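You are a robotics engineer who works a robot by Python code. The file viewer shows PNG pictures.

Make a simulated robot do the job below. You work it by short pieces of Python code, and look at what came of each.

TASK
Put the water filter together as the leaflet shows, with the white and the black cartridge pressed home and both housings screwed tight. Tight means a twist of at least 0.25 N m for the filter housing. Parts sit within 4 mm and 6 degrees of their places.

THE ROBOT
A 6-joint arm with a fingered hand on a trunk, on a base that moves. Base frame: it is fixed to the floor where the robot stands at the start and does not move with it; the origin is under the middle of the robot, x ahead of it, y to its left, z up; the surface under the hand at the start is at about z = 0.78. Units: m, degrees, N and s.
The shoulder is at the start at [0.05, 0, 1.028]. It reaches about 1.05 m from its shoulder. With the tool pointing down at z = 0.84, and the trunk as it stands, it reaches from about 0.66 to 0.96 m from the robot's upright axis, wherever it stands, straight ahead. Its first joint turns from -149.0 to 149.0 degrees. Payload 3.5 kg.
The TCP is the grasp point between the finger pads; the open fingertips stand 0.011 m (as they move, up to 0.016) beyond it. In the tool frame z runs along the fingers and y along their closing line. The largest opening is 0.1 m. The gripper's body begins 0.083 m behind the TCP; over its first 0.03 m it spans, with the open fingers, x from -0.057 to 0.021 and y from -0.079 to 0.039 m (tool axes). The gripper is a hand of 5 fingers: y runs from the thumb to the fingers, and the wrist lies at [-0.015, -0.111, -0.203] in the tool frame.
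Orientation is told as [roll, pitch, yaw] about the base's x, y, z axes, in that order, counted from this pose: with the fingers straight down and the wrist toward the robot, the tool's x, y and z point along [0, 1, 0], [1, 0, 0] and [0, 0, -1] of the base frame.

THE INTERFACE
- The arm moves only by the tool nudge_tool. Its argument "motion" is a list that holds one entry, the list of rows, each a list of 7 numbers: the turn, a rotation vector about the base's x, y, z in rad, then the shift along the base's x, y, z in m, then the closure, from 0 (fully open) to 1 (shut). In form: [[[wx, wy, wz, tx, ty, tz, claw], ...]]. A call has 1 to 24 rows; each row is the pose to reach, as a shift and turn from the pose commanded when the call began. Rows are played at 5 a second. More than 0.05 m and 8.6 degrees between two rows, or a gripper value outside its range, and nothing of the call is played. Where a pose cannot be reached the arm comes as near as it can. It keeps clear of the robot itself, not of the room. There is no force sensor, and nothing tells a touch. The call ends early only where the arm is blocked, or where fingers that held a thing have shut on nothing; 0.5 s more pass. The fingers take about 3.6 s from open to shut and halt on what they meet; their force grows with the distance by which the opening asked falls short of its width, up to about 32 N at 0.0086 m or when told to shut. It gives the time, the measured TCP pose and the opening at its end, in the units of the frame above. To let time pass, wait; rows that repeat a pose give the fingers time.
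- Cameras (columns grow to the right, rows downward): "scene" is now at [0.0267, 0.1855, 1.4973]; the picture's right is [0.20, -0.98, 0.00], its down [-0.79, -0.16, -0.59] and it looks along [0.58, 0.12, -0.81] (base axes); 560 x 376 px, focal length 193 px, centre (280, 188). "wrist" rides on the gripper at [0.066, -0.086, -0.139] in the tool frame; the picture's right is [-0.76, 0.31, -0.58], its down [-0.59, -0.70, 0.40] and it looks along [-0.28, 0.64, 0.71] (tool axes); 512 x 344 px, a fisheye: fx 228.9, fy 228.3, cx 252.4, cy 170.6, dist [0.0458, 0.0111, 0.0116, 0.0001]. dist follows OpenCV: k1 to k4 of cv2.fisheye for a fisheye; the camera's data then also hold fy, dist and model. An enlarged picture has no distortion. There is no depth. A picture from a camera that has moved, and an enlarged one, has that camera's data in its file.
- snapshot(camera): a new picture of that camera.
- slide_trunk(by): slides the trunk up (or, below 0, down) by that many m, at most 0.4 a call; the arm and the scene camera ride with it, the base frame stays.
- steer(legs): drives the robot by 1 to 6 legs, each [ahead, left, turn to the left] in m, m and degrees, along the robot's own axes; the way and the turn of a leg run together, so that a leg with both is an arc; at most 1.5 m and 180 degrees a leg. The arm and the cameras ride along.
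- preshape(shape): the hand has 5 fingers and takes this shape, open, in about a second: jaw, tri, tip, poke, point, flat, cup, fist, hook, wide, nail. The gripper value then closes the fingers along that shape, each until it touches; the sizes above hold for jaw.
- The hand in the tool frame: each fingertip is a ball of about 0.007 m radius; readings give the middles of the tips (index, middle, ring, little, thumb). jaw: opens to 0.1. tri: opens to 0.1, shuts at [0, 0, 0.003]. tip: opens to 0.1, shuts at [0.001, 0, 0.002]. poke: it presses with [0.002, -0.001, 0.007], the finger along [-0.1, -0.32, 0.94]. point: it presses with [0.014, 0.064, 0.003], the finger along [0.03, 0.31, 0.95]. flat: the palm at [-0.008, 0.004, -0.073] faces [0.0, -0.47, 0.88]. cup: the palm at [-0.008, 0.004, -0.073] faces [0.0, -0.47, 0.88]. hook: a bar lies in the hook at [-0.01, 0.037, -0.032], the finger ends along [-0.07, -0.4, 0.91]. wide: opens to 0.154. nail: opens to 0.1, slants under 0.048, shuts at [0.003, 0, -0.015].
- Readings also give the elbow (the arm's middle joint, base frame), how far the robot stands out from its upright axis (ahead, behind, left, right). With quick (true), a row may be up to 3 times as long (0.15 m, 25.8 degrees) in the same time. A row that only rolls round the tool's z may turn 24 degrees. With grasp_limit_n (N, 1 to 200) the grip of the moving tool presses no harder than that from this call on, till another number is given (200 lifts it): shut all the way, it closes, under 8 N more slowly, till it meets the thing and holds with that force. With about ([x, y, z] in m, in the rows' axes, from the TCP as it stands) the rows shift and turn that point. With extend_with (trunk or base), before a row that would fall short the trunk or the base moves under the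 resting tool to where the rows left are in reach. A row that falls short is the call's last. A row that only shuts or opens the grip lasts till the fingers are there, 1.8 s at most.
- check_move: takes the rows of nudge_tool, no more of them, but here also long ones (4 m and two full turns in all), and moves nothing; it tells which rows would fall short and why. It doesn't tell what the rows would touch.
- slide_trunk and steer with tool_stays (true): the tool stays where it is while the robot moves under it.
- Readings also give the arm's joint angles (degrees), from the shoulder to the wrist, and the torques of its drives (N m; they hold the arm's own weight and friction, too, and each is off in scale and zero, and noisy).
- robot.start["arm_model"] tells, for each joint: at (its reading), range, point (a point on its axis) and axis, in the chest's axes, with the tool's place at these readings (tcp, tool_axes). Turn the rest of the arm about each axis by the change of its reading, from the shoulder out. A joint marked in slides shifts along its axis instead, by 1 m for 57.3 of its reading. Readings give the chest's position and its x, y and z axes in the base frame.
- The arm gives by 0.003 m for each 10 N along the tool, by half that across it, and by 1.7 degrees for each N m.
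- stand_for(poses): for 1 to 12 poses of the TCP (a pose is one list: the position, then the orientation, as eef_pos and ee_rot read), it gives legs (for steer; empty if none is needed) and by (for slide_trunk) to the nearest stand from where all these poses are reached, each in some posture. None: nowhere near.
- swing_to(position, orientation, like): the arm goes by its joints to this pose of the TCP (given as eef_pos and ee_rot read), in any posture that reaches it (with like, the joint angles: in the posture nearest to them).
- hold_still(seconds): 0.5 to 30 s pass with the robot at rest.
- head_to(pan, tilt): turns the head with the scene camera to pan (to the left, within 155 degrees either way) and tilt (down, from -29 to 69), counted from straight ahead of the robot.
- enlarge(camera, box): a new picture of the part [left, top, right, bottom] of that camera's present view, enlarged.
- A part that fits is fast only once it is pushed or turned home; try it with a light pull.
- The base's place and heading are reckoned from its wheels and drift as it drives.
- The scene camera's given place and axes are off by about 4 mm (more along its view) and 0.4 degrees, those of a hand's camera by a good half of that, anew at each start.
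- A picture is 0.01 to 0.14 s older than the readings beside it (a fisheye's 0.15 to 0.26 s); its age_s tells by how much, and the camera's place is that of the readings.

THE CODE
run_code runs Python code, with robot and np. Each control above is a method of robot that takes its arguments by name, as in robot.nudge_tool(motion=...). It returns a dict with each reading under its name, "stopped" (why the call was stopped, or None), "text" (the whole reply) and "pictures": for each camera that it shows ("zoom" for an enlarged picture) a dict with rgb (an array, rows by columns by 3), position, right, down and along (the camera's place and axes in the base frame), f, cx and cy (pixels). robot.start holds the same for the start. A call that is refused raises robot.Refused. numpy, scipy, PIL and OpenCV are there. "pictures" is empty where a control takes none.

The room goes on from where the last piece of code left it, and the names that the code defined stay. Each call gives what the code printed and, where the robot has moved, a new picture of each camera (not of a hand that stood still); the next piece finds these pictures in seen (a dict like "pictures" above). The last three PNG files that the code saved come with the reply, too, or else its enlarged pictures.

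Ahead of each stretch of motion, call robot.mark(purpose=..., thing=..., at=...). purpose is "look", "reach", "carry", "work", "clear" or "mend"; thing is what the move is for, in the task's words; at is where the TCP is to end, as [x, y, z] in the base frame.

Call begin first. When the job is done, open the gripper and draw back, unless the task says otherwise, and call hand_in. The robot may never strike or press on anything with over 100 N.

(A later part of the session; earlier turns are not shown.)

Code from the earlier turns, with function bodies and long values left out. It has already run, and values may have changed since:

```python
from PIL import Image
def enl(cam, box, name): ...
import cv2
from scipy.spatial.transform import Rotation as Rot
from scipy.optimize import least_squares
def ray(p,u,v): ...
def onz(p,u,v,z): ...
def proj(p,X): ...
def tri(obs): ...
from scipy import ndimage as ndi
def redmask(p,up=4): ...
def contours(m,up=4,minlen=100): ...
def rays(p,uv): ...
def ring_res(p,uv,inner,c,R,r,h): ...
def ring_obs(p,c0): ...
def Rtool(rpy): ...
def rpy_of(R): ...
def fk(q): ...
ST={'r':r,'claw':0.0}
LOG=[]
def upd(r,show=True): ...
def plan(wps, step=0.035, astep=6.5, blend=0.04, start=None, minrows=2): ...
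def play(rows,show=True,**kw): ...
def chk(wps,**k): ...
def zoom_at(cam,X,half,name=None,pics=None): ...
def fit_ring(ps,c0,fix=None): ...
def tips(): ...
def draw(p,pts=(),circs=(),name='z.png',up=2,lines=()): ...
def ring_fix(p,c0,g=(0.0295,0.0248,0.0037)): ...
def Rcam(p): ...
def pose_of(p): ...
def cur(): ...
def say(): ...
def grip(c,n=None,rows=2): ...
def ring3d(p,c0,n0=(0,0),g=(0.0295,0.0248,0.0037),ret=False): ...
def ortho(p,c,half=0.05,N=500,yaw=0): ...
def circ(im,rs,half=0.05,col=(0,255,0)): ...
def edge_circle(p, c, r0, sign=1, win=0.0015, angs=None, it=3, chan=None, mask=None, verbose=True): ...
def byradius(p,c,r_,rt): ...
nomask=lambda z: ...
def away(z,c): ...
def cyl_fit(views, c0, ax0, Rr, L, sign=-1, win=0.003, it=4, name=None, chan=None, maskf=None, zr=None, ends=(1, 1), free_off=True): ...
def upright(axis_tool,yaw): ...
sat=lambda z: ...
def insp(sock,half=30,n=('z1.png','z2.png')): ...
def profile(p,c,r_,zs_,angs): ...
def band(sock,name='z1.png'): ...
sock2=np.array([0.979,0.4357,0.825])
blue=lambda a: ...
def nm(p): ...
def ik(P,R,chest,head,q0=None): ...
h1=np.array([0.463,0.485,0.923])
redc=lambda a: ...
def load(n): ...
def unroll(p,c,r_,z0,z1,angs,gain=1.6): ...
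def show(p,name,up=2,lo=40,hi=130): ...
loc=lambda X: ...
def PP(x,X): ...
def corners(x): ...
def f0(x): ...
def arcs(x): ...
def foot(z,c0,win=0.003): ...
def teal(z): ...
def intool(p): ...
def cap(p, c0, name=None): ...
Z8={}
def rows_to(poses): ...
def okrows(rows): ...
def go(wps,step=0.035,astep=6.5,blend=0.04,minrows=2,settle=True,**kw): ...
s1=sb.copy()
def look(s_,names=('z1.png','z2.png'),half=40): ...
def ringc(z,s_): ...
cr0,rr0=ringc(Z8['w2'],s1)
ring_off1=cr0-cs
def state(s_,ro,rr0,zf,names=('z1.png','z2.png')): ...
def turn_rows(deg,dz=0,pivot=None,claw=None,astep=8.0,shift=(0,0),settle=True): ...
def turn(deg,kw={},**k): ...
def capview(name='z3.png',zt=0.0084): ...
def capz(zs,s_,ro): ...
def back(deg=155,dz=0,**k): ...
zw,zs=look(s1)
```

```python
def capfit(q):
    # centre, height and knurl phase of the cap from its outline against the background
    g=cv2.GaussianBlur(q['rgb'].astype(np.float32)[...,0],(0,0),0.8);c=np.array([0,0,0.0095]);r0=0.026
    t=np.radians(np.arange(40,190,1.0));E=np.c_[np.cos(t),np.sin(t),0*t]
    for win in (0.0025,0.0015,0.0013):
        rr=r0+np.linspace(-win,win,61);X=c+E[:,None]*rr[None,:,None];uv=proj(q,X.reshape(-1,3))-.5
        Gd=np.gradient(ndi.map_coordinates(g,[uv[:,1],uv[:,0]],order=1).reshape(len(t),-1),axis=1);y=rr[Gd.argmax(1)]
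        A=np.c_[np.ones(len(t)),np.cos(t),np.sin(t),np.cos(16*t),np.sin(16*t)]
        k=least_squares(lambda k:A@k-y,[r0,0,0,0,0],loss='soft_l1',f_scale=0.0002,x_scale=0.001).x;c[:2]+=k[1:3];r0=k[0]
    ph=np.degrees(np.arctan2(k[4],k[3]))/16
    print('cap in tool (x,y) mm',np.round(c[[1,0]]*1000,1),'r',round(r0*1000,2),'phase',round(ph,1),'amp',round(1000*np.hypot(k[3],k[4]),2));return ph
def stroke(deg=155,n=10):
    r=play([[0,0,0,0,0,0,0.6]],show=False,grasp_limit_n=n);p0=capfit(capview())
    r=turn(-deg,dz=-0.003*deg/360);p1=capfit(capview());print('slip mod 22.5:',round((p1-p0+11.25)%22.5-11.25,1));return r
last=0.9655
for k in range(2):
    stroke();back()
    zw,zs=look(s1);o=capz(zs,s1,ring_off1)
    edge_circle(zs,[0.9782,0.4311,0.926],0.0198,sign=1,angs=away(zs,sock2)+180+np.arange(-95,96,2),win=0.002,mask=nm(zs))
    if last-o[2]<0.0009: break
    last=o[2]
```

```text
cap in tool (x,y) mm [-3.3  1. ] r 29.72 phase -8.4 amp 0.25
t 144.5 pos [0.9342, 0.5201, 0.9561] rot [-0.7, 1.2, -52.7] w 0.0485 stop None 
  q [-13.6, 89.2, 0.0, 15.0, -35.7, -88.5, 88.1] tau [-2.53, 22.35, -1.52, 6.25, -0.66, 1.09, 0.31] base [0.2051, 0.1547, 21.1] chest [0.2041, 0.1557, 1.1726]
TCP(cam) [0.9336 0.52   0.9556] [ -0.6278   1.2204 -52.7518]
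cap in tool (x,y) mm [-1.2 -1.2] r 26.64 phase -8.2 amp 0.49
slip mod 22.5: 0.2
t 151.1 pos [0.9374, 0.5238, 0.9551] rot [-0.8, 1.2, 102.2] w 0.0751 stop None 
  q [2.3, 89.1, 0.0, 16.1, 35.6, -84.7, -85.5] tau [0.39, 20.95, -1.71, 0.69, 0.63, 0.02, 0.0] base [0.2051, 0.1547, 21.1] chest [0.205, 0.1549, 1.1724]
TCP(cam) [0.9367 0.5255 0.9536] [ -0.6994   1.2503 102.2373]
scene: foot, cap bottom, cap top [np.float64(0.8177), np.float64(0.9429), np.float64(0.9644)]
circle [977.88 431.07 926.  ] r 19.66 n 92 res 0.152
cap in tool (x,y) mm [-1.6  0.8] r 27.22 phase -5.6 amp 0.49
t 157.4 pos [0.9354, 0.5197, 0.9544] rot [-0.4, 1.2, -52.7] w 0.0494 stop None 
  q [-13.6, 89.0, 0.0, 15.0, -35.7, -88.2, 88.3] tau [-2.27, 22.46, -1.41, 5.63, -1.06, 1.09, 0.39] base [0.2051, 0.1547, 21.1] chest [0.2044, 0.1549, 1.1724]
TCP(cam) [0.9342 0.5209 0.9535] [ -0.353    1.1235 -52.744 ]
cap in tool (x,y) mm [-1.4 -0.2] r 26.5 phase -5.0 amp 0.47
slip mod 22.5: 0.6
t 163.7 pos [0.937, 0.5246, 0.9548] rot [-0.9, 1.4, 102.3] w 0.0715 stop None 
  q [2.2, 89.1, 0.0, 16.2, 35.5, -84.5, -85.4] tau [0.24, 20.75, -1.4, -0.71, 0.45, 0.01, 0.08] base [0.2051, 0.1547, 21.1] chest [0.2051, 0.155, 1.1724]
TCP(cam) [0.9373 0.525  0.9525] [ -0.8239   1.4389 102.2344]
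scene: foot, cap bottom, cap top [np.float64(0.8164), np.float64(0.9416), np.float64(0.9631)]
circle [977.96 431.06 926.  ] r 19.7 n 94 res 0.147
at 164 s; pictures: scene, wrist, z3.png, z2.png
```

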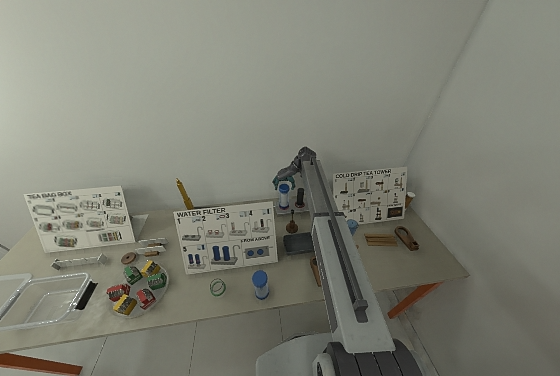

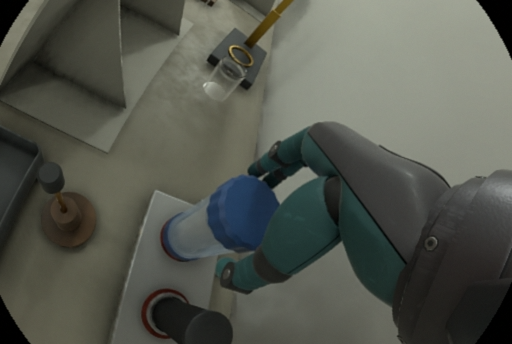

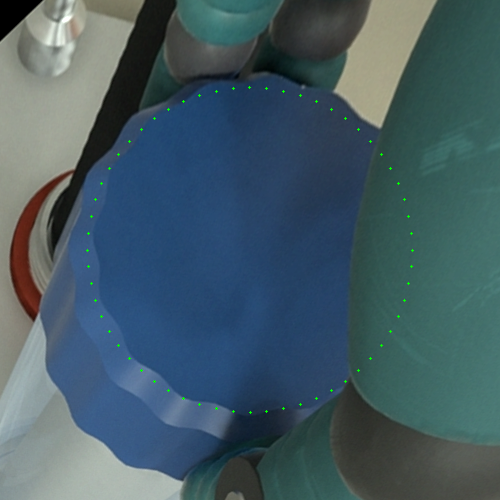

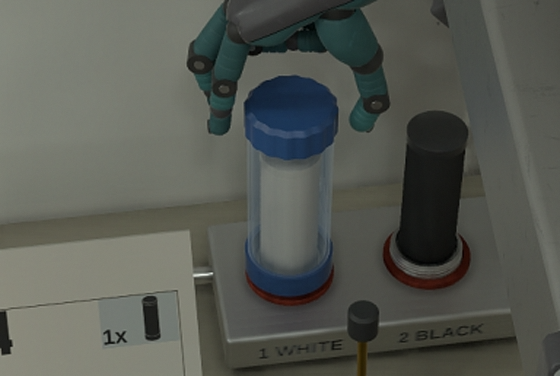

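```python
SH=np.array([-0.0006,-0.0007])
def stroke(deg=155,n=10):
    r=play([[0,0,0,0,0,0,0.6]],show=False,grasp_limit_n=n);p0=capfit(capview())
    r=turn(-deg,dz=-0.003*deg/360,shift=SH*deg/155);p1=capfit(capview());print('slip mod 22.5:',round((p1-p0+11.25)%22.5-11.25,1));return r
last=0.9631
for k in range(2):
    stroke();back(shift=-SH)
    zw,zs=look(s1);o=capz(zs,s1,ring_off1)
    edge_circle(zs,[0.9782,0.4311,0.926],0.0198,sign=1,angs=away(zs,sock2)+180+np.arange(-95,96,2),win=0.002,mask=nm(zs))
    if last-o[2]<0.0009: break
    last=o[2]
zoom_at('scene',s1,14,'z1.png');
```

```text
cap in tool (x,y) mm [-0.9  0.7] r 27.14 phase -2.6 amp 0.48
t 170.1 pos [0.9328, 0.5206, 0.9532] rot [-0.5, 1.3, -52.9] w 0.0493 stop None 
  q [-13.7, 88.9, 0.0, 15.0, -35.7, -88.4, 88.6] tau [-1.59, 22.48, -1.61, 5.98, -1.05, 1.04, 0.36] base [0.2051, 0.1547, 21.1] chest [0.2044, 0.1549, 1.1725]
TCP(cam) [0.932  0.5205 0.9515] [ -0.597    1.1872 -52.9528]
cap in tool (x,y) mm [-1.1  0.9] r 26.74 phase -3.5 amp 0.49
slip mod 22.5: -0.9
t 176.8 pos [0.9368, 0.5256, 0.9536] rot [-1.1, 1.4, 102.1] w 0.0735 stop None 
  q [2.2, 89.0, 0.0, 16.1, 35.4, -84.3, -85.5] tau [0.47, 20.8, -1.26, 0.29, 0.51, 0.05, 0.01] base [0.2051, 0.1547, 21.1] chest [0.205, 0.155, 1.1724]
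TCP(cam) [0.9376 0.5257 0.952 ] [ -0.8796   1.319  102.0568]
scene: foot, cap bottom, cap top [np.float64(0.8148), np.float64(0.9402), np.float64(0.9617)]
circle [977.82 431.01 926.  ] r 19.71 n 94 res 0.14
cap in tool (x,y) mm [-0.9 -0. ] r 27.0 phase -0.9 amp 0.42
t 182.9 pos [0.9324, 0.5193, 0.9525] rot [-0.8, 1.4, -52.8] w 0.0492 stop None 
  q [-13.5, 88.9, 0.0, 15.0, -35.5, -88.4, 88.2] tau [-0.92, 22.31, -1.95, 6.22, -1.25, 1.08, 0.42] base [0.2051, 0.1547, 21.1] chest [0.2044, 0.155, 1.1724]
TCP(cam) [0.9342 0.5202 0.9514] [ -0.7799   1.3419 -52.62  ]
cap in tool (x,y) mm [-0.7 -0.4] r 26.41 phase -0.8 amp 0.47
slip mod 22.5: 0.0
t 189.9 pos [0.9365, 0.5245, 0.9504] rot [-1.0, 1.2, 102.3] w 0.0737 stop None 
  q [2.3, 88.8, 0.0, 16.1, 35.7, -84.4, -85.8] tau [0.98, 21.25, -1.5, -0.43, 0.51, 0.03, 0.17] base [0.2051, 0.1547, 21.1] chest [0.205, 0.1549, 1.1724]
TCP(cam) [0.9373 0.5244 0.9503] [ -0.8417   1.1716 102.3834]
scene: foot, cap bottom, cap top [np.float64(0.8133), np.float64(0.9386), np.float64(0.9602)]
circle [977.84 431.08 926.  ] r 19.69 n 94 res 0.147
at 190 s; pictures: scene, wrist, z3.png, z2.png, z1.png
```

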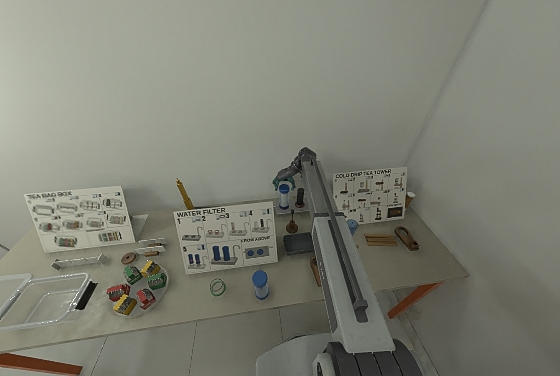

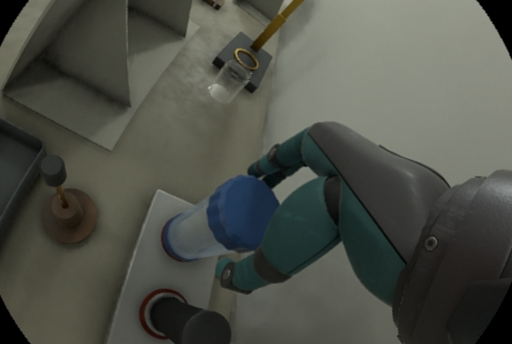

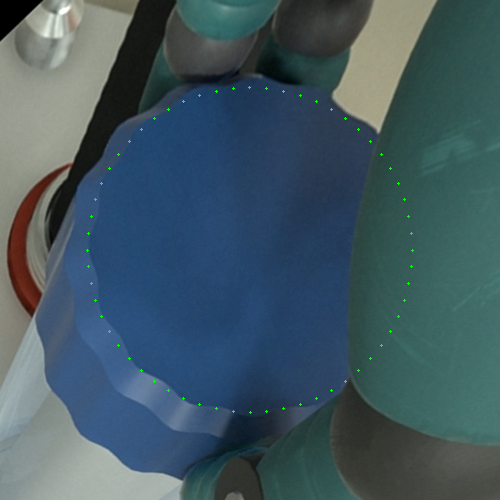

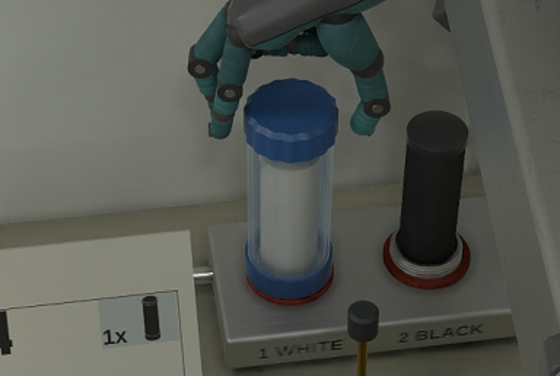

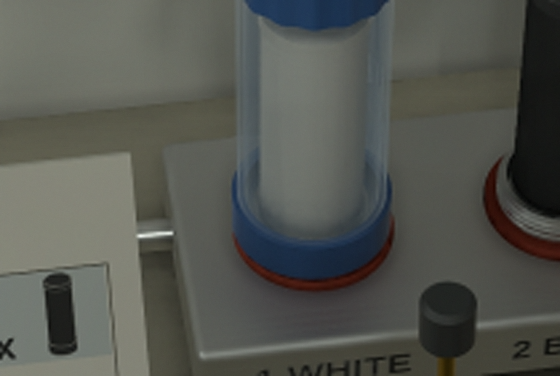

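```python
IDX=[0,1,3,4,5,6]
def feats(q):
    P_,R_,pts,axs=fk(q);g=np.array([0,0,1.]);F=[]
    for j in IDX:
        a=axs[j]
        if j==0: F.append([1.])
        elif j==3: F.append([1.,a[2]])
        elif j==1: F.append([1.,a@np.cross(axs[3],g),a@np.cross(pts[5]-pts[1],g),a@np.cross(axs[6],g)])
        elif j in(4,5): F.append([1.,a@np.cross(axs[6],g),a@np.cross(R_[:,0],g)])
        else: F.append([1.,a@np.cross(R_[:,0],g),a@np.cross(R_[:,1],g)])
    return F
free=[l for l in LOG if l['gripper_width']>0.054 or l['eef_pos'][2]>0.97 or l['clock']<45]
free=[l for l in free if not 23.9<l['clock']<24.3]
FF=[feats(l['joint angles']) for l in free];KG=[];SG=[]
for k,j in enumerate(IDX):
    A=np.array([f_[k] for f_ in FF]);y=np.array([l['joint torques'][j] for l in free]);w=np.linalg.lstsq(A,y,rcond=None)[0];KG.append(w);SG.append(np.std(A@w-y));print(j,w,SG[-1])
def wrench(l):
    q=l['joint angles'];P_,R_,pts,axs=fk(q);d=np.array([l['joint torques'][j]-np.dot(f_,w) for j,f_,w in zip(IDX,feats(q),KG)])
    J=np.array([np.r_[axs[j],0,0,0] if j==3 else np.r_[np.cross(axs[j],P_-pts[j]),axs[j]] for j in IDX])
    Ji=np.linalg.inv(J);return Ji@d,np.sqrt((Ji**2)@np.array(SG)**2)
for l in LOG:
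    if l['clock']>113: print(l['clock'],l['ee_rot'][2],l['gripper_width'],np.round(wrench(l)[0],2),round(wrench(l)[1][5],2))
```

```text
0 [0.0043] 0.39893736401616137
1 [ 1.9827 -0.5967 26.1638  0.9869] 0.5056225573590232
3 [ 1.0318 28.7976] 0.42251959657220295
4 [-0.2287  1.3655  0.0278] 0.0570388616478023
5 [0.0401 1.2195 0.0371] 0.06977484698125389
6 [ 1.0871 -1.6522 -0.9372] 0.06258278081881223
114.0 102.1 0.0443 [ -1.32   1.74 -11.1   -0.09   0.07   0.08] 0.08
116.4 30.4 0.0439 [  5.9    2.4  -12.1    0.     0.     0.04] 0.12
119.1 -52.5 0.0439 [ 3.9   2.09 -8.01 -0.26 -0.07 -0.07] 0.08
121.0 -52.6 0.0721 [-0.35  0.42 -0.47 -0.09 -0.19  0.02] 0.08
125.6 102.5 0.0718 [-0.54 -1.26  0.15  0.26 -0.3  -0.04] 0.08
127.1 102.4 0.0506 [-0.54 -2.2   0.53 -0.12  0.07 -0.03] 0.08
131.8 -52.6 0.049 [ 6.    2.09 -0.02 -0.13  0.38 -0.28] 0.08
133.5 -52.7 0.0744 [-0.36  0.28 -0.12 -0.1  -0.08  0.02] 0.08
138.3 102.3 0.0744 [ 0.6   0.74  0.3  -0.23  0.1  -0.05] 0.08
139.8 102.2 0.0495 [-1.37 -2.11 -0.27 -0.03  0.04 -0.05] 0.08
144.5 -52.7 0.0485 [ 4.82  4.08  0.75 -0.19  0.21 -0.21] 0.08
146.2 -52.5 0.0751 [-0.16  0.44  0.01 -0.15  0.03 -0.02] 0.08
151.1 102.2 0.0751 [ 0.09 -0.68 -0.58  0.27 -0.    0.14] 0.08
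152.8 102.4 0.0493 [-0.59 -1.74  0.91 -0.02 -0.06 -0.06] 0.08
157.4 -52.7 0.0494 [ 4.38  3.7   0.82 -0.48 -0.03 -0.22] 0.08
159.1 -52.7 0.0718 [ 0.26 -0.49  0.29  0.19  0.06 -0.03] 0.08
163.7 102.3 0.0715 [-1.3  -0.34 -0.79  0.04 -0.22 -0.08] 0.08
165.4 102.3 0.053 [-1.44 -1.66 -0.2  -0.06 -0.17 -0.12] 0.08
170.1 -52.9 0.0493 [ 4.98  2.92  0.91 -0.31  0.16 -0.25] 0.08
171.8 -52.9 0.0735 [ 0.26  0.03 -0.27 -0.07 -0.06 -0.07] 0.08
176.8 102.1 0.0735 [-0.27 -0.73 -0.79  0.18 -0.08  0.08] 0.08
178.3 102.1 0.0504 [-0.73 -1.89  1.42 -0.16  0.1   0.01] 0.08
182.9 -52.8 0.0492 [ 5.42  2.11  0.58 -0.36  0.12 -0.28] 0.08
184.6 -52.6 0.0737 [-0.39  0.25  0.51  0.04 -0.04 -0.08] 0.08
189.9 102.3 0.0737 [-0.89 -1.21 -0.03  0.2  -0.1  -0.12] 0.08
at 190 s; pictures: none, as the robot has not moved
```

```python
def wr():
    w,s_=wrench(LOG[-1]);print('   F',np.round(w[:3],1),'M',np.round(w[3:],2),'+-',round(s_[5],2));return w
def relief(w,g=0.00013):
    h=Rot.from_euler('z',ST['r']['robot x, y, heading'][2],degrees=True).apply([w[0],w[1],0]);return -g*h[:2]
r=play([[0,0,0,0,0,0,0.6]],show=False,grasp_limit_n=12);p0=capfit(capview());w=wr()
tot=0
for d in (60,40,30,25):
    r=turn(-d,dz=-0.003*d/360,shift=relief(w));tot+=d;w=wr();p1=capfit(capview());sl=(p1-p0+11.25)%22.5-11.25;print(tot,'slip',round(sl,1));p0=p1
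    zb=zoom_at('scene',sock2+[0,0,0.06],32);cb_,_=edge_circle(zb,[0.9782,0.4311,0.926],0.0198,sign=1,angs=away(zb,sock2)+180+np.arange(-95,96,2),win=0.002,mask=nm(zb))
    if abs(sl)>3 or w[5]<-0.42 or np.hypot(cb_[0]-0.9779,cb_[1]-0.4311)>0.002: break
zw,zs=look(s1);Image.fromarray(zw['rgb']).save('z1.png')
```

```text
cap in tool (x,y) mm [-0.3  1.1] r 27.03 phase 1.8 amp 0.45
   F [-1.7 -1.3  1.1] M [-0.16 -0.04 -0.12] +- 0.08
t 193.8 pos [0.9382, 0.522, 0.9517] rot [-0.9, 1.5, 42.4] w 0.0495 stop None 
  q [-2.2, 88.7, 0.0, 11.0, 12.4, -55.1, -23.2] tau [-2.69, 20.51, -0.87, 2.57, 1.02, 1.15, 0.26] base [0.2051, 0.1547, 21.1] chest [0.205, 0.1546, 1.1724]
TCP(cam) [0.9375 0.5223 0.9507] [-0.8656  1.5299 42.3457]
   F [2.1 3.5 0.6] M [ 0.25 -0.04  0.14] +- 0.11
cap in tool (x,y) mm [-0.3  0.1] r 26.67 phase 3.2 amp 0.47
60 slip 1.3
circle [981.84 431.39 926.  ] r 18.1 n 40 res 0.228
at 194 s; pictures: scene, wrist, z3.png, z2.png, z1.png
```

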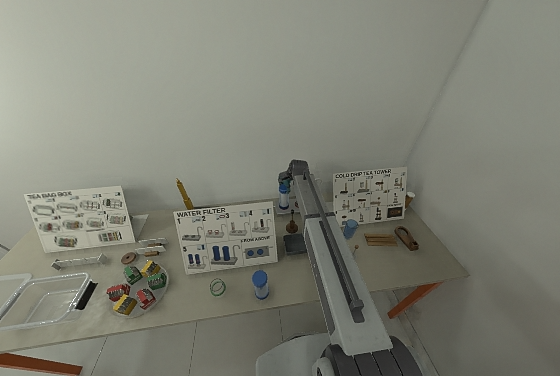

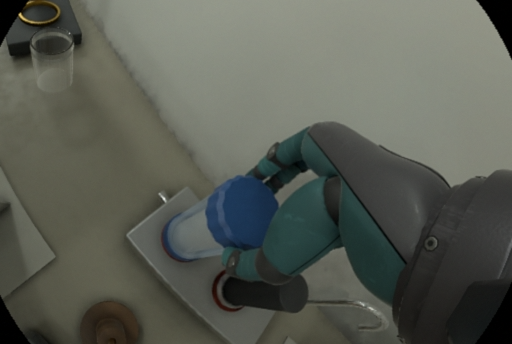

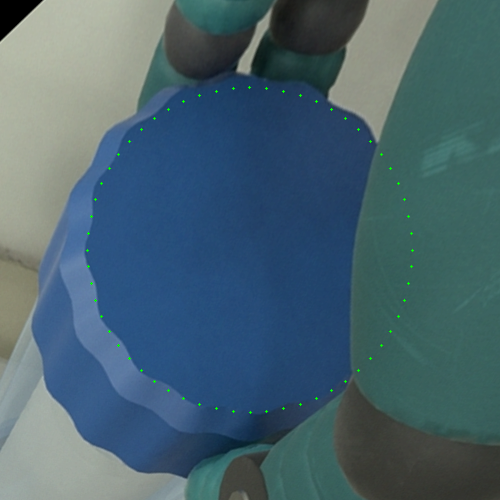

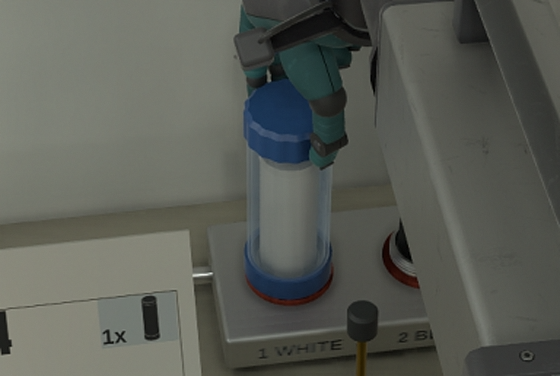

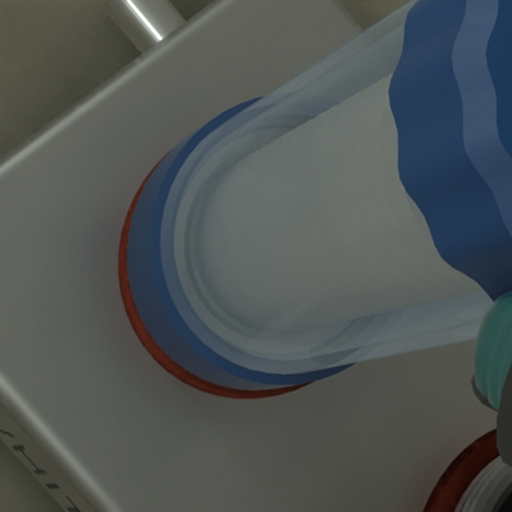

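```python
def baseview(name='z1.png',s_=None):
    p=robot.snapshot(camera='wrist')['pictures']['wrist'];im=ortho(p,np.r_[(s1 if s_ is None else s_)[:2],0.808],0.16,yaw=24.7)
    for k in (-53,53): cv2.line(im,(0,int(250+k*500/320)),(499,int(250+k*500/320)),(0,255,0),1)
    Image.fromarray(im).save(name)
for d in (50,45):
    r=turn(-d,dz=-0.003*d/360,shift=relief(w));tot+=d;w=wr();p1=capfit(capview());sl=(p1-p0+11.25)%22.5-11.25;print(tot,'slip',round(sl,1));p0=p1
    if abs(sl)>3 or w[5]<-0.42: break
baseview()
```

```text
t 195.9 pos [0.9354, 0.5207, 0.9516] rot [-0.9, 1.3, -7.9] w 0.0498 stop None 
  q [-9.9, 88.7, 0.0, 11.2, -25.1, -62.4, 45.4] tau [-3.26, 21.95, -1.02, 6.03, -0.06, 1.84, 0.36] base [0.2051, 0.1547, 21.1] chest [0.2046, 0.1546, 1.1724]
TCP(cam) [0.9362 0.5197 0.9504] [-0.7756  1.3034 -8.0001]
   F [4.9 4.9 1.8] M [-0.07  0.19 -0.09] +- 0.1
cap in tool (x,y) mm [-1.7  1.3] r 28.32 phase 2.1 amp 0.33
110 slip -1.1
t 197.7 pos [0.9334, 0.5191, 0.95] rot [-0.7, 1.3, -52.5] w 0.0498 stop None 
  q [-13.6, 88.7, 0.0, 15.0, -35.7, -88.1, 88.3] tau [-0.69, 21.01, -1.01, 7.19, -1.13, 1.23, 0.37] base [0.2051, 0.1547, 21.1] chest [0.2039, 0.1552, 1.1717]
TCP(cam) [0.9343 0.5201 0.9501] [ -0.5064   1.3234 -52.5949]
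   F [ 6.5  1.9 -1.3] M [-0.36  0.21 -0.26] +- 0.08
cap in tool (x,y) mm [ 0.4 -0.3] r 26.44 phase 1.4 amp 0.49
155 slip -0.7
at 198 s; pictures: scene, wrist, z3.png, z1.png
```

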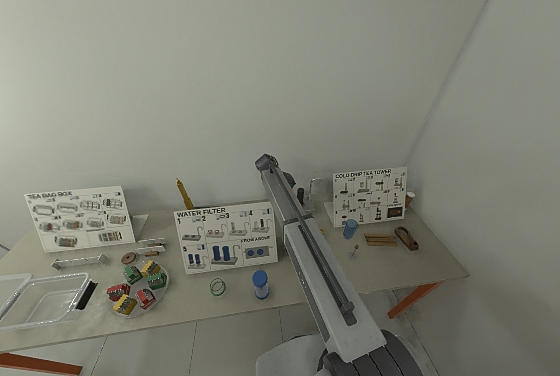

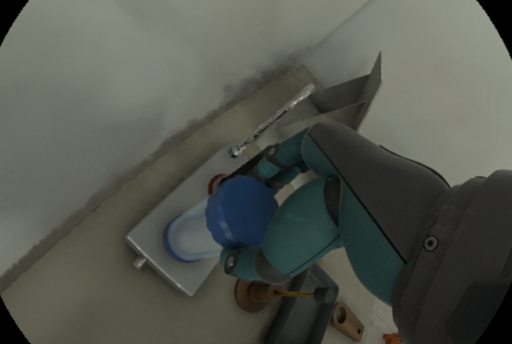

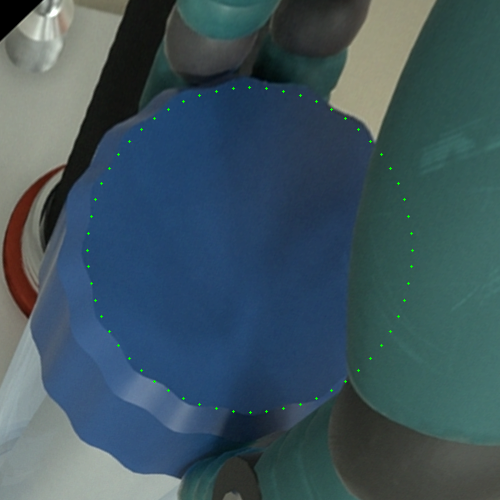

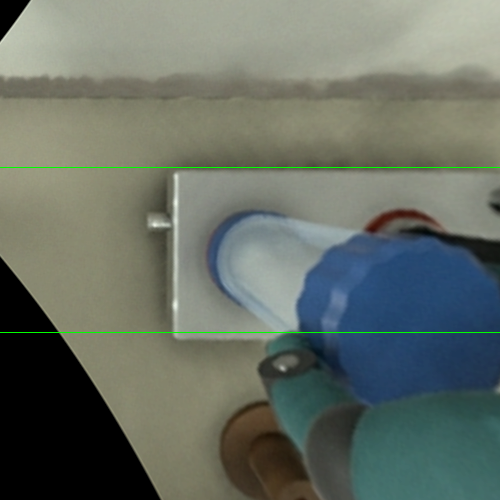

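```python
back(shift=(0.0004,0.0012))
zw,zs=look(s1);o=capz(zs,s1,ring_off1)
tp=np.array([0.0028,-0.0018,-0.0084])
r=play([[0,0,0,0,0,0,0.6]],show=False,grasp_limit_n=12);p0=capfit(capview());w=wr()
tot=0
for d in (25,25,25):
    r=turn(-d,dz=-0.003*d/360,shift=relief(w));tot+=d;w=wr();p1=capfit(capview());sl=(p1-p0+6)%22.5-6;print(tot,'slip',round(sl,1));p0=p1
    if abs(sl)>2.5 or w[5]<-0.36: break
baseview();zw,zs=look(s1);o=capz(zs,s1,ring_off1)
```

```text
t 204.7 pos [0.9351, 0.5241, 0.9503] rot [-1.1, 1.5, 102.1] w 0.0699 stop None 
  q [2.1, 88.8, 0.0, 16.0, 35.4, -84.0, -85.6] tau [-0.13, 21.63, -1.02, 0.82, 0.55, 0.03, 0.03] base [0.2051, 0.1547, 21.1] chest [0.2037, 0.1553, 1.1724]
TCP(cam) [0.9357 0.5251 0.9491] [ -1.0882   1.5347 102.2558]
scene: foot, cap bottom, cap top [np.float64(0.8125), np.float64(0.9374), np.float64(0.9589)]
cap in tool (x,y) mm [-5.   2.6] r 30.65 phase 2.7 amp 0.43
   F [-1.2 -3.5 -0.7] M [ 0.15 -0.05  0.15] +- 0.08
t 208.3 pos [0.9354, 0.524, 0.9502] rot [-0.9, 1.3, 78.0] w 0.0489 stop None 
  q [1.4, 88.7, 0.0, 13.6, 31.4, -70.2, -64.2] tau [2.67, 23.38, -0.92, 3.0, 0.1, 1.16, 0.33] base [0.2051, 0.1547, 21.1] chest [0.2034, 0.1556, 1.1724]
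TCP(cam) [0.9369 0.5251 0.9494] [-0.7375  1.2543 77.8724]
   F [ 2.6 -2.8  3.3] M [-0.13  0.2  -0.34] +- 0.09
cap in tool (x,y) mm [-2.7  0.1] r 26.56 phase -9.2 amp 0.42
25 slip 10.5
scene: foot, cap bottom, cap top [np.float64(0.8118), np.float64(0.937), np.float64(0.9585)]
at 208 s; pictures: scene, wrist, z3.png, z1.png, z2.png
```

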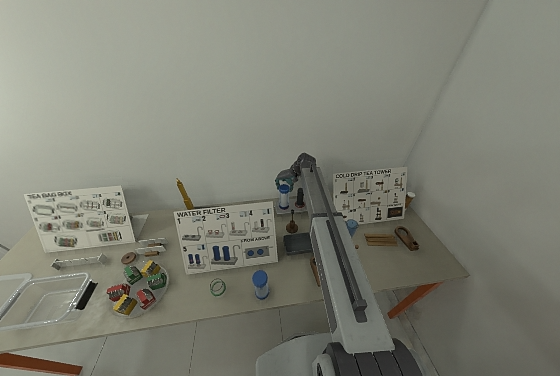

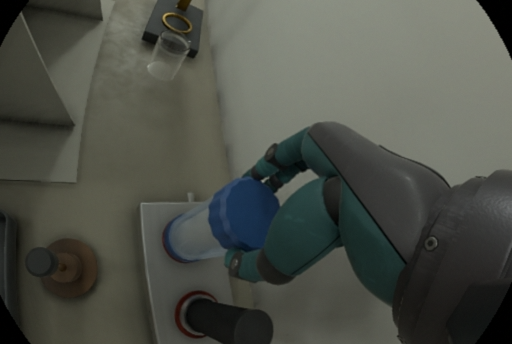

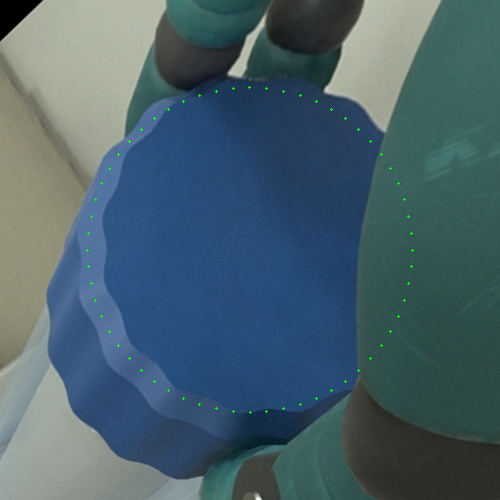

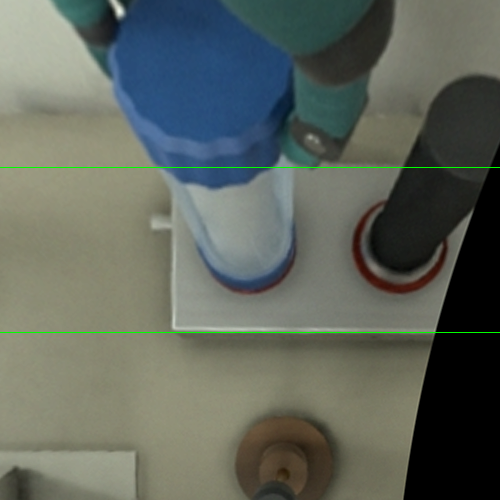

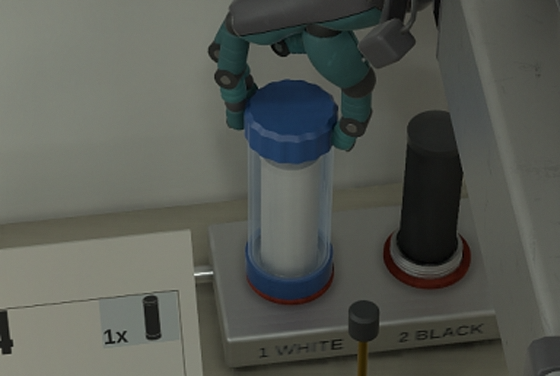

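```python
r=play([[0,0,0,0,0,0,0.75]],show=False,grasp_limit_n=22);p0=capfit(capview());w=wr()
for d in (8,8,8):
    r=turn(-d,dz=-0.0003,shift=relief(w),astep=4);tot+=d;w=wr();p1=capfit(capview());sl=(p1-p0+6)%22.5-6;print(tot,'slip',round(sl,1));p0=p1
    if w[5]<-0.55: break
print(r['fingertips']);baseview();zw,zs=look(s1);o=capz(zs,s1,ring_off1)
```

```text
cap in tool (x,y) mm [-5.5  3.1] r 30.67 phase 7.3 amp 0.44
   F [ 2.5 -2.8  2.5] M [ 0.14  0.24 -0.28] +- 0.09
t 209.9 pos [0.9359, 0.5243, 0.9507] rot [-0.8, 1.4, 70.9] w 0.0453 stop None 
  q [0.9, 88.7, 0.0, 13.0, 28.8, -66.5, -57.1] tau [2.26, 20.78, -0.9, 3.02, 0.21, 1.2, 0.69] base [0.2051, 0.1547, 21.1] chest [0.2033, 0.1554, 1.1724]
TCP(cam) [0.9365 0.5242 0.9481] [-0.7452  1.4423 70.8102]
   F [ 2.6 -1.8  0.2] M [ 0.15  0.21 -0.65] +- 0.09
cap in tool (x,y) mm [-5.8  3.7] r 30.95 phase 9.2 amp 0.23
33 slip 1.9
[[0.01, 0.0316, 0.0038], [-0.0084, 0.0307, 0.0044], [-0.0225, -0.0189, -0.0551], [-0.0323, -0.0174, -0.0623], [-0.0029, -0.034, 0.0035]]
scene: foot, cap bottom, cap top [np.float64(0.8119), np.float64(0.9369), np.float64(0.9586)]
at 210 s; pictures: scene, wrist, z3.png, z1.png, z2.png
```

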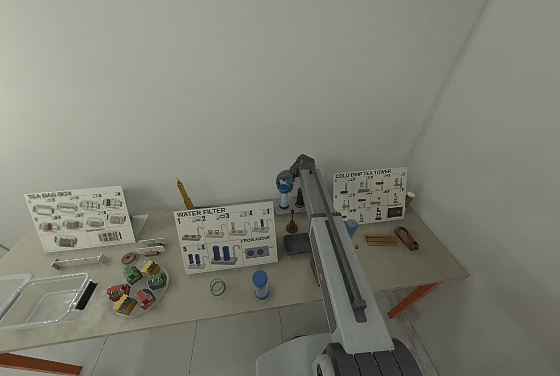

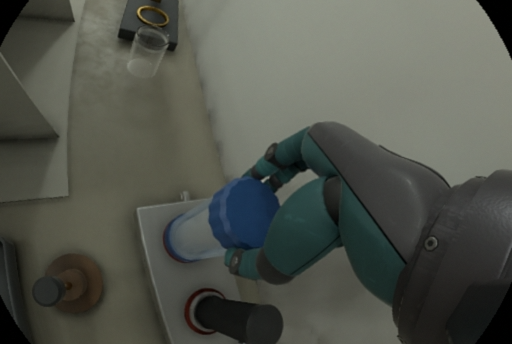

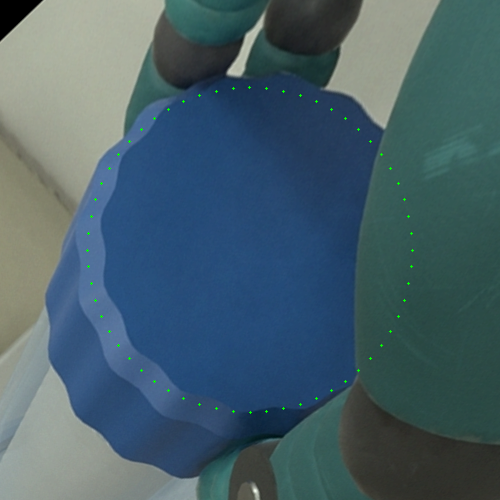

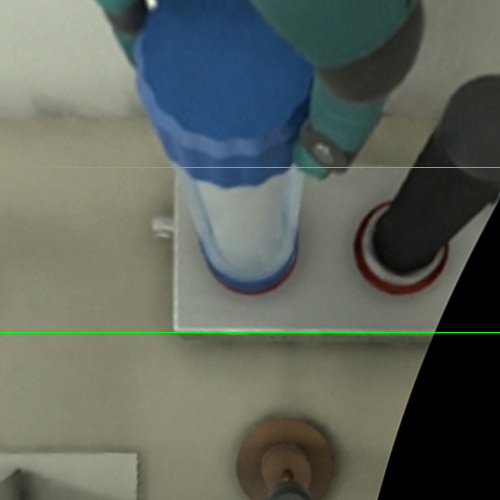

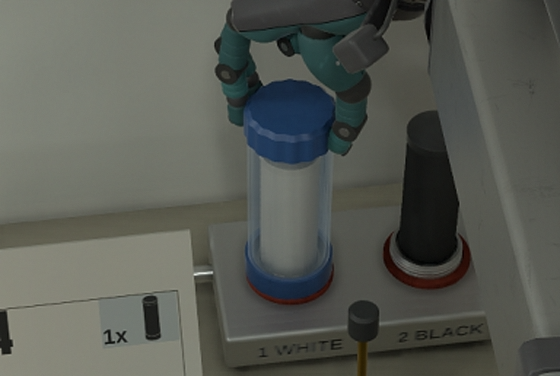

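```python
for k in range(2):
    r=upd(robot.hold_still(seconds=0.5),show=False);wr()
zoom_at('scene',s1,14,'z1.png');
```

```text
F [ 2.  -2.3  0.1] M [ 0.34  0.09 -0.64] +- 0.09
   F [ 1.4 -1.7 -0.5] M [ 0.31 -0.05 -0.65] +- 0.09
at 211 s; pictures: scene, wrist, z1.png
```

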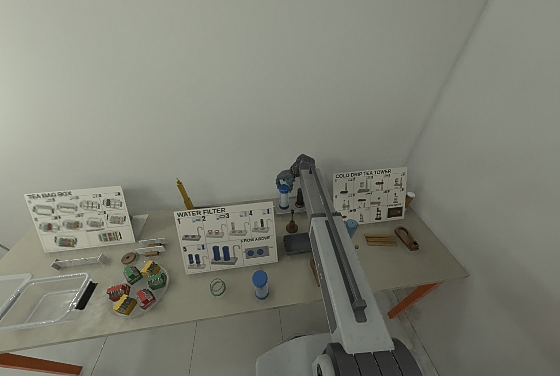

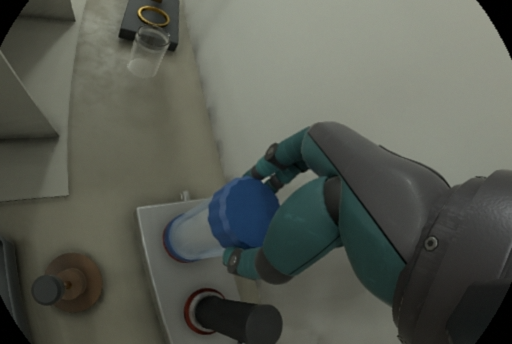

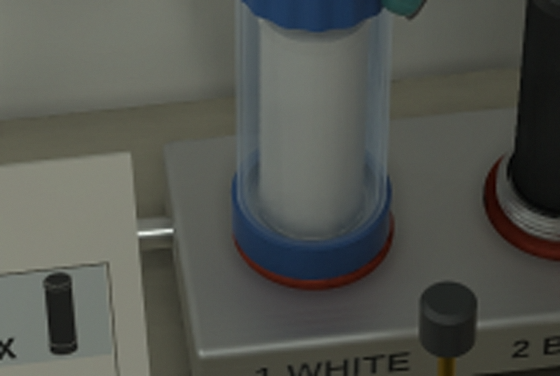

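```python
robot.mark(purpose='clear',thing='first filter housing',at=[0.87,0.475,1.07])
r=play([[0,0,0,0,0,0,0.22]]);P,R=cur();Rh=Rtool([0,0,68])
r=go([(P+[0,0,0.06],None,None),([0.87,0.475,1.07],Rh,None)],step=0.03,settle=False);say()
zs=zoom_at('scene',s1+[0,0,0.06],32,'z2.png');capz(zs,s1,ring_off1)
robot.mark(purpose='reach',thing='second filter housing',at=[0.464,0.485,0.9155])
r=upd(robot.steer(legs=[[-0.25,0,0]]));say()
zs=zoom_at('scene',h1-[0,0,0.07],30)
hbs,hrs=edge_circle(zs,[0.4628,0.481,0.78],0.0291,sign=-1,chan=blue,mask=nm(zs),win=0.007,angs=away(zs,h1)+np.arange(-85,86,2),it=6)
h1=np.r_[hbs[:2]+[0.0018,0.0035],0.9245];print(h1)
r=go([(h1+[0.03,-0.02,0.085],Rh,None),(h1+[0,0,0.04],Rh,None)],step=0.035);say()
z=zoom_at('wrist',h1-[0,0,0.04],70,'z1.png');hb,hbb=foot(z,np.r_[h1[:2],0.78],0.004);print(hbb)
```

```text
t 212.8 pos [0.9364, 0.5237, 0.9499] rot [-0.9, 1.2, 69.4] w 0.0798 stop None 
  q [0.8, 88.6, 0.0, 12.8, 28.4, -65.7, -55.8] tau [-0.02, 20.38, -1.0, 0.15, 0.43, 0.43, 0.09] base [0.2051, 0.1547, 21.1] chest [0.2036, 0.1553, 1.1724]
t 214.8 pos [0.8711, 0.4747, 1.0724] rot [-0.5, 0.0, 68.1] w 0.0798 stop None 
  q [3.1, 99.4, 0.0, 8.6, 28.2, -75.1, -51.4] tau [0.48, 16.92, -0.88, 6.05, 0.4, 0.34, 0.12] base [0.2051, 0.1547, 21.1] chest [0.2035, 0.1552, 1.1724]
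TCP(cam) [0.8692 0.4757 1.0697] [-0.1819 -0.0113 68.0655]
scene: foot, cap bottom, cap top [np.float64(0.812), np.float64(0.9372), np.float64(0.9588)]
t 216.9 pos [0.636, 0.3844, 1.0719] rot [-0.4, 0.0, 68.3] w 0.0798 stop None 
  q [3.1, 99.3, 0.0, 8.6, 28.2, -75.1, -51.4] tau [-0.04, 17.21, -1.82, 5.79, 0.44, 0.45, 0.02] base [-0.0276, 0.0611, 21.6] chest [-0.0293, 0.0623, 1.1723]
TCP(cam) [0.6381 0.384  1.0709] [-0.3182 -0.0122 68.2078]
circle [462.31 478.7  780.  ] r 29.36 n 86 res 0.122
[0.4641 0.4822 0.9245]
t 219.2 pos [0.4612, 0.4824, 0.9663] rot [0.1, 0.0, 68.1] w 0.0798 stop None 
  q [-13.6, 89.6, 0.0, 1.6, 22.5, -59.4, -39.3] tau [-0.4, 14.97, -1.48, 1.15, 0.32, 0.68, 0.05] base [-0.0272, 0.0612, 21.6] chest [-0.0292, 0.0628, 1.1723]
TCP(cam) [0.4623 0.4813 0.9654] [ 0.1745  0.008  68.1638]
circle [463.38 484.54 780.  ] r 29.12 n 76 res 0.099
[0.463  0.4843 0.7814]
at 219 s; pictures: scene, wrist, z2.png, z1.png
```

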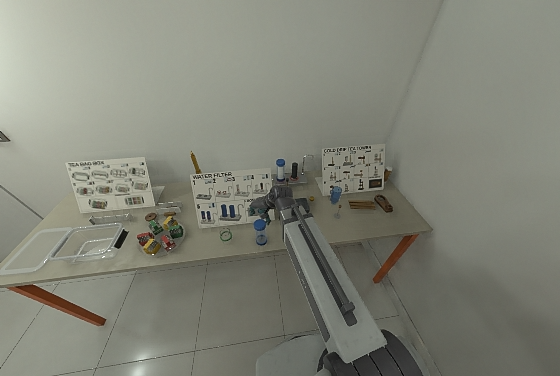

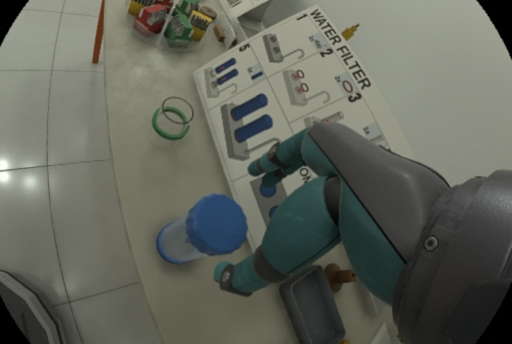

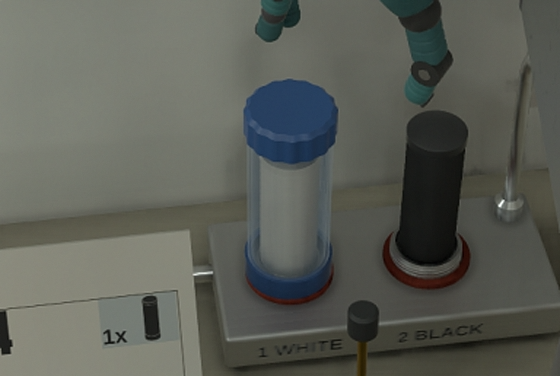

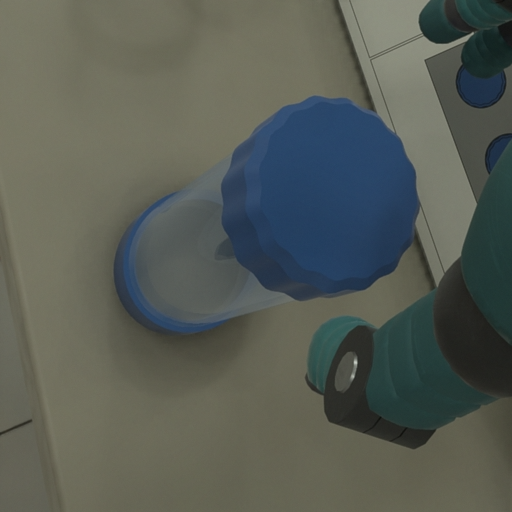

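```python
r=go([([0.464,0.4847,0.916],Rh,None)],step=0.018);say();P,R=cur()
z=zoom_at('wrist',h1-[0,0,0.04],72);c,cb=foot(z,hb);d=R.T@(c-P);print(d,R.T@(cb-P))
assert np.hypot(*d[:2])<0.0035
r=grip(1.0,25,rows=1);say()
robot.mark(purpose='carry',thing='second filter housing',at=[0.976,0.437,0.96])
P,R=cur()
r=go([(P+[0,0,0.10],None,None),([0.53,0.42,1.09],Rtool([0,0,73]),None),([0.706,0.328,1.095],Rtool([0,0,82]),None)],step=0.032);say();P,R=cur()
zw=zoom_at('wrist',P-[0,0,0.03],72,'z1.png');c,cb=foot(zw,P+R@d,0.005);print(R.T@(c-P),R.T@(cb-P));ft=R.T@(c-P);q=capview()
```

```text
t 220.7 pos [0.4644, 0.4866, 0.9156] rot [0.1, 0.0, 68.1] w 0.0798 stop None 
  q [-13.9, 84.0, 0.0, 2.1, 23.9, -54.2, -41.6] tau [-0.48, 15.17, -1.11, -2.48, 0.23, 0.53, 0.13] base [-0.0272, 0.0612, 21.6] chest [-0.0291, 0.0628, 1.1723]
TCP(cam) [0.4649 0.4875 0.9149] [ 0.1708  0.0276 68.0887]
circle [463.24 485.58 780.  ] r 29.11 n 79 res 0.085
[ 0.0004 -0.0023  0.1349] [ 0.0007 -0.0026  0.1338]
t 222.8 pos [0.4644, 0.4865, 0.9158] rot [0.1, 0.0, 68.1] w 0.0529 stop None 
  q [-13.9, 84.0, 0.0, 2.1, 23.8, -54.2, -41.6] tau [-0.57, 15.33, -0.46, -1.18, 0.31, 0.54, 0.17] base [-0.0272, 0.0612, 21.6] chest [-0.0291, 0.0628, 1.1723]
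[[0.0076, 0.0336, 0.0058], [-0.01, 0.0303, 0.0044], [-0.0228, -0.0193, -0.0466], [-0.0303, -0.0167, -0.0575], [0.0011, -0.034, 0.0027]]
TCP(cam) [0.4648 0.4873 0.9151] [ 0.167   0.0711 68.0859]
t 226.7 pos [0.705, 0.3261, 1.095] rot [-0.6, -0.3, 81.6] w 0.0514 stop None 
  q [10.5, 100.2, 0.0, 13.0, 34.7, -86.3, -68.7] tau [-0.3, 19.52, -1.47, 6.2, 0.62, 0.29, 0.08] base [-0.0272, 0.0612, 21.6] chest [-0.0268, 0.0613, 1.1731]
TCP(cam) [0.7065 0.3254 1.0929] [-0.5551 -0.2201 81.5655]
circle [708.57 326.7  958.01] r 29.11 n 80 res 0.1
[-0.0005  0.0011  0.1349] [-0.0003  0.0008  0.1339]
at 227 s; pictures: scene, wrist, z1.png, z3.png
```

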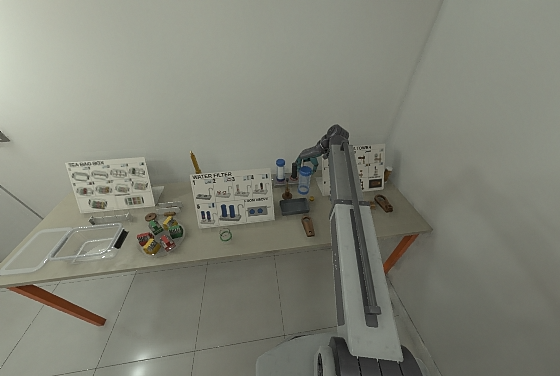

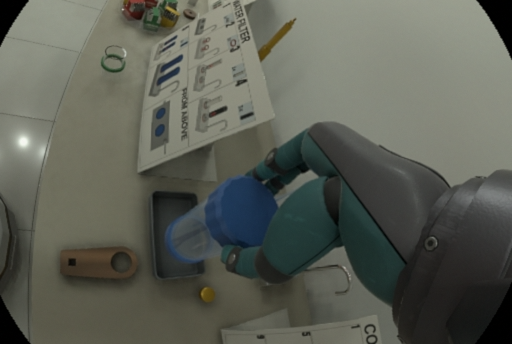

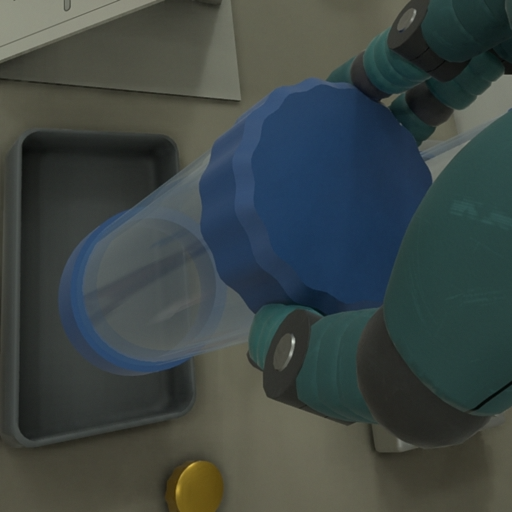

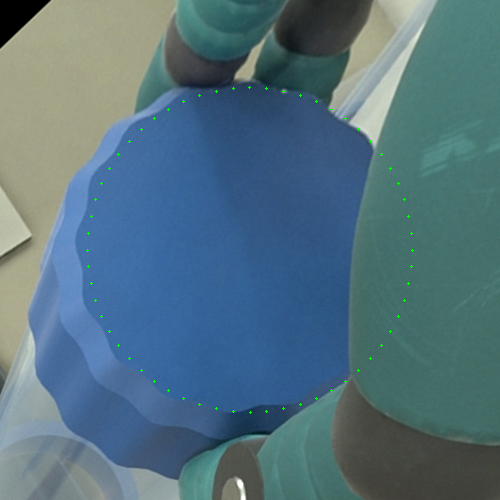

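```python
tpc=np.array([0.0016,-0.0003,-0.0096])
r=upd(robot.steer(legs=[[0.25,0,0]]));say();P,R=cur()
zs=zoom_at('scene',(s1+sock2)/2+[0,0,0.07],32,'z2.png')
c,_=edge_circle(zs,[0.9778,0.43,0.809],0.030,sign=-1,win=0.006,chan=redc,mask=(zs['rgb'][...,2].astype(int)-zs['rgb'][...,0])>15,angs=np.arange(100,290,3),it=5)
s2=np.array([0.9765,0.4378,0.825])+(c-[0.97776,0.42993,0.809]);print(s2)
assert np.linalg.norm(s2-sock2)<0.012
zw=zoom_at('wrist',P-[0,0,0.13],45);c,fb=foot(zw,P+R@ft);ft=R.T@(c-P);print(ft)
at=(tpc-ft)/np.linalg.norm(tpc-ft)
Rt=upright(at,84);goal=np.r_[s2[:2],0.939]-Rt@ft
r=go([(goal+[-0.006,-0.003,0.014],Rt,None),(goal,Rt,None)],step=0.018,blend=0.008);say();P,R=cur()
zw=Z8['w3']=zoom_at('wrist',np.r_[s2[:2],0.895],45);zs=zoom_at('scene',s2+[0,0,0.09],30,'z2.png')
c,fb=foot(zw,P+R@ft);print('foot',fb,R.T@(c-P))
cr0,rr2=ringc(zw,s2)
a0=away(zw,s2);cs,rs=edge_circle(zw,cr0+[-0.0006,0.0006,0.016],0.02105,angs=a0+np.arange(-100,101,2),win=0.001);sb=byradius(zw,cs,rs,0.02107);print('rim',sb,'foot-rim',c-sb)
draw(zw,[],[(c,0.029),(cs,rs),(sb+[0,0,0.1017],0.0198)],'z1.png')
```

```text
t 228.9 pos [0.9335, 0.4188, 1.0952] rot [-0.2, 0.0, 81.8] w 0.0511 stop None 
  q [10.4, 100.2, 0.0, 13.1, 34.6, -86.7, -68.4] tau [0.21, 20.17, -1.88, 6.66, 0.57, 0.25, 0.16] base [0.2019, 0.1544, 21.7] chest [0.2022, 0.1513, 1.1729]
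TCP(cam) [0.934  0.4197 1.0945] [-0.1205 -0.0695 81.9011]
circle [976.33 428.43 809.  ] r 29.48 n 63 res 0.134
[0.9751 0.4363 0.825 ]
circle [932.03 422.02 959.66] r 30.57 n 59 res 0.098
[0.0026 0.0018 0.1349]
t 230.2 pos [0.9768, 0.4342, 1.0755] rot [-0.5, 0.7, 83.6] w 0.0505 stop None 
  q [9.7, 98.2, 0.0, 15.7, 34.0, -85.7, -70.6] tau [-0.26, 22.49, -1.95, 5.59, 0.62, 0.33, 0.14] base [0.2015, 0.1543, 21.7] chest [0.2022, 0.1503, 1.1721]
TCP(cam) [0.978  0.4335 1.0735] [-0.4821  0.9363 83.5704]
circle [975.85 431.99 938.56] r 28.65 n 84 res 0.084
foot [0.9768 0.4329 0.9352] [0.0032 0.0005 0.1349]
circle [977.4  434.57 809.  ] r 29.8 n 81 res 0.048
circle [976.59 435.   825.  ] r 20.97 n 101 res 0.055
rim [0.9769 0.4354 0.8232] foot-rim [-0.0011 -0.0034  0.1153]
at 230 s; pictures: scene, wrist, z2.png, z1.png
```

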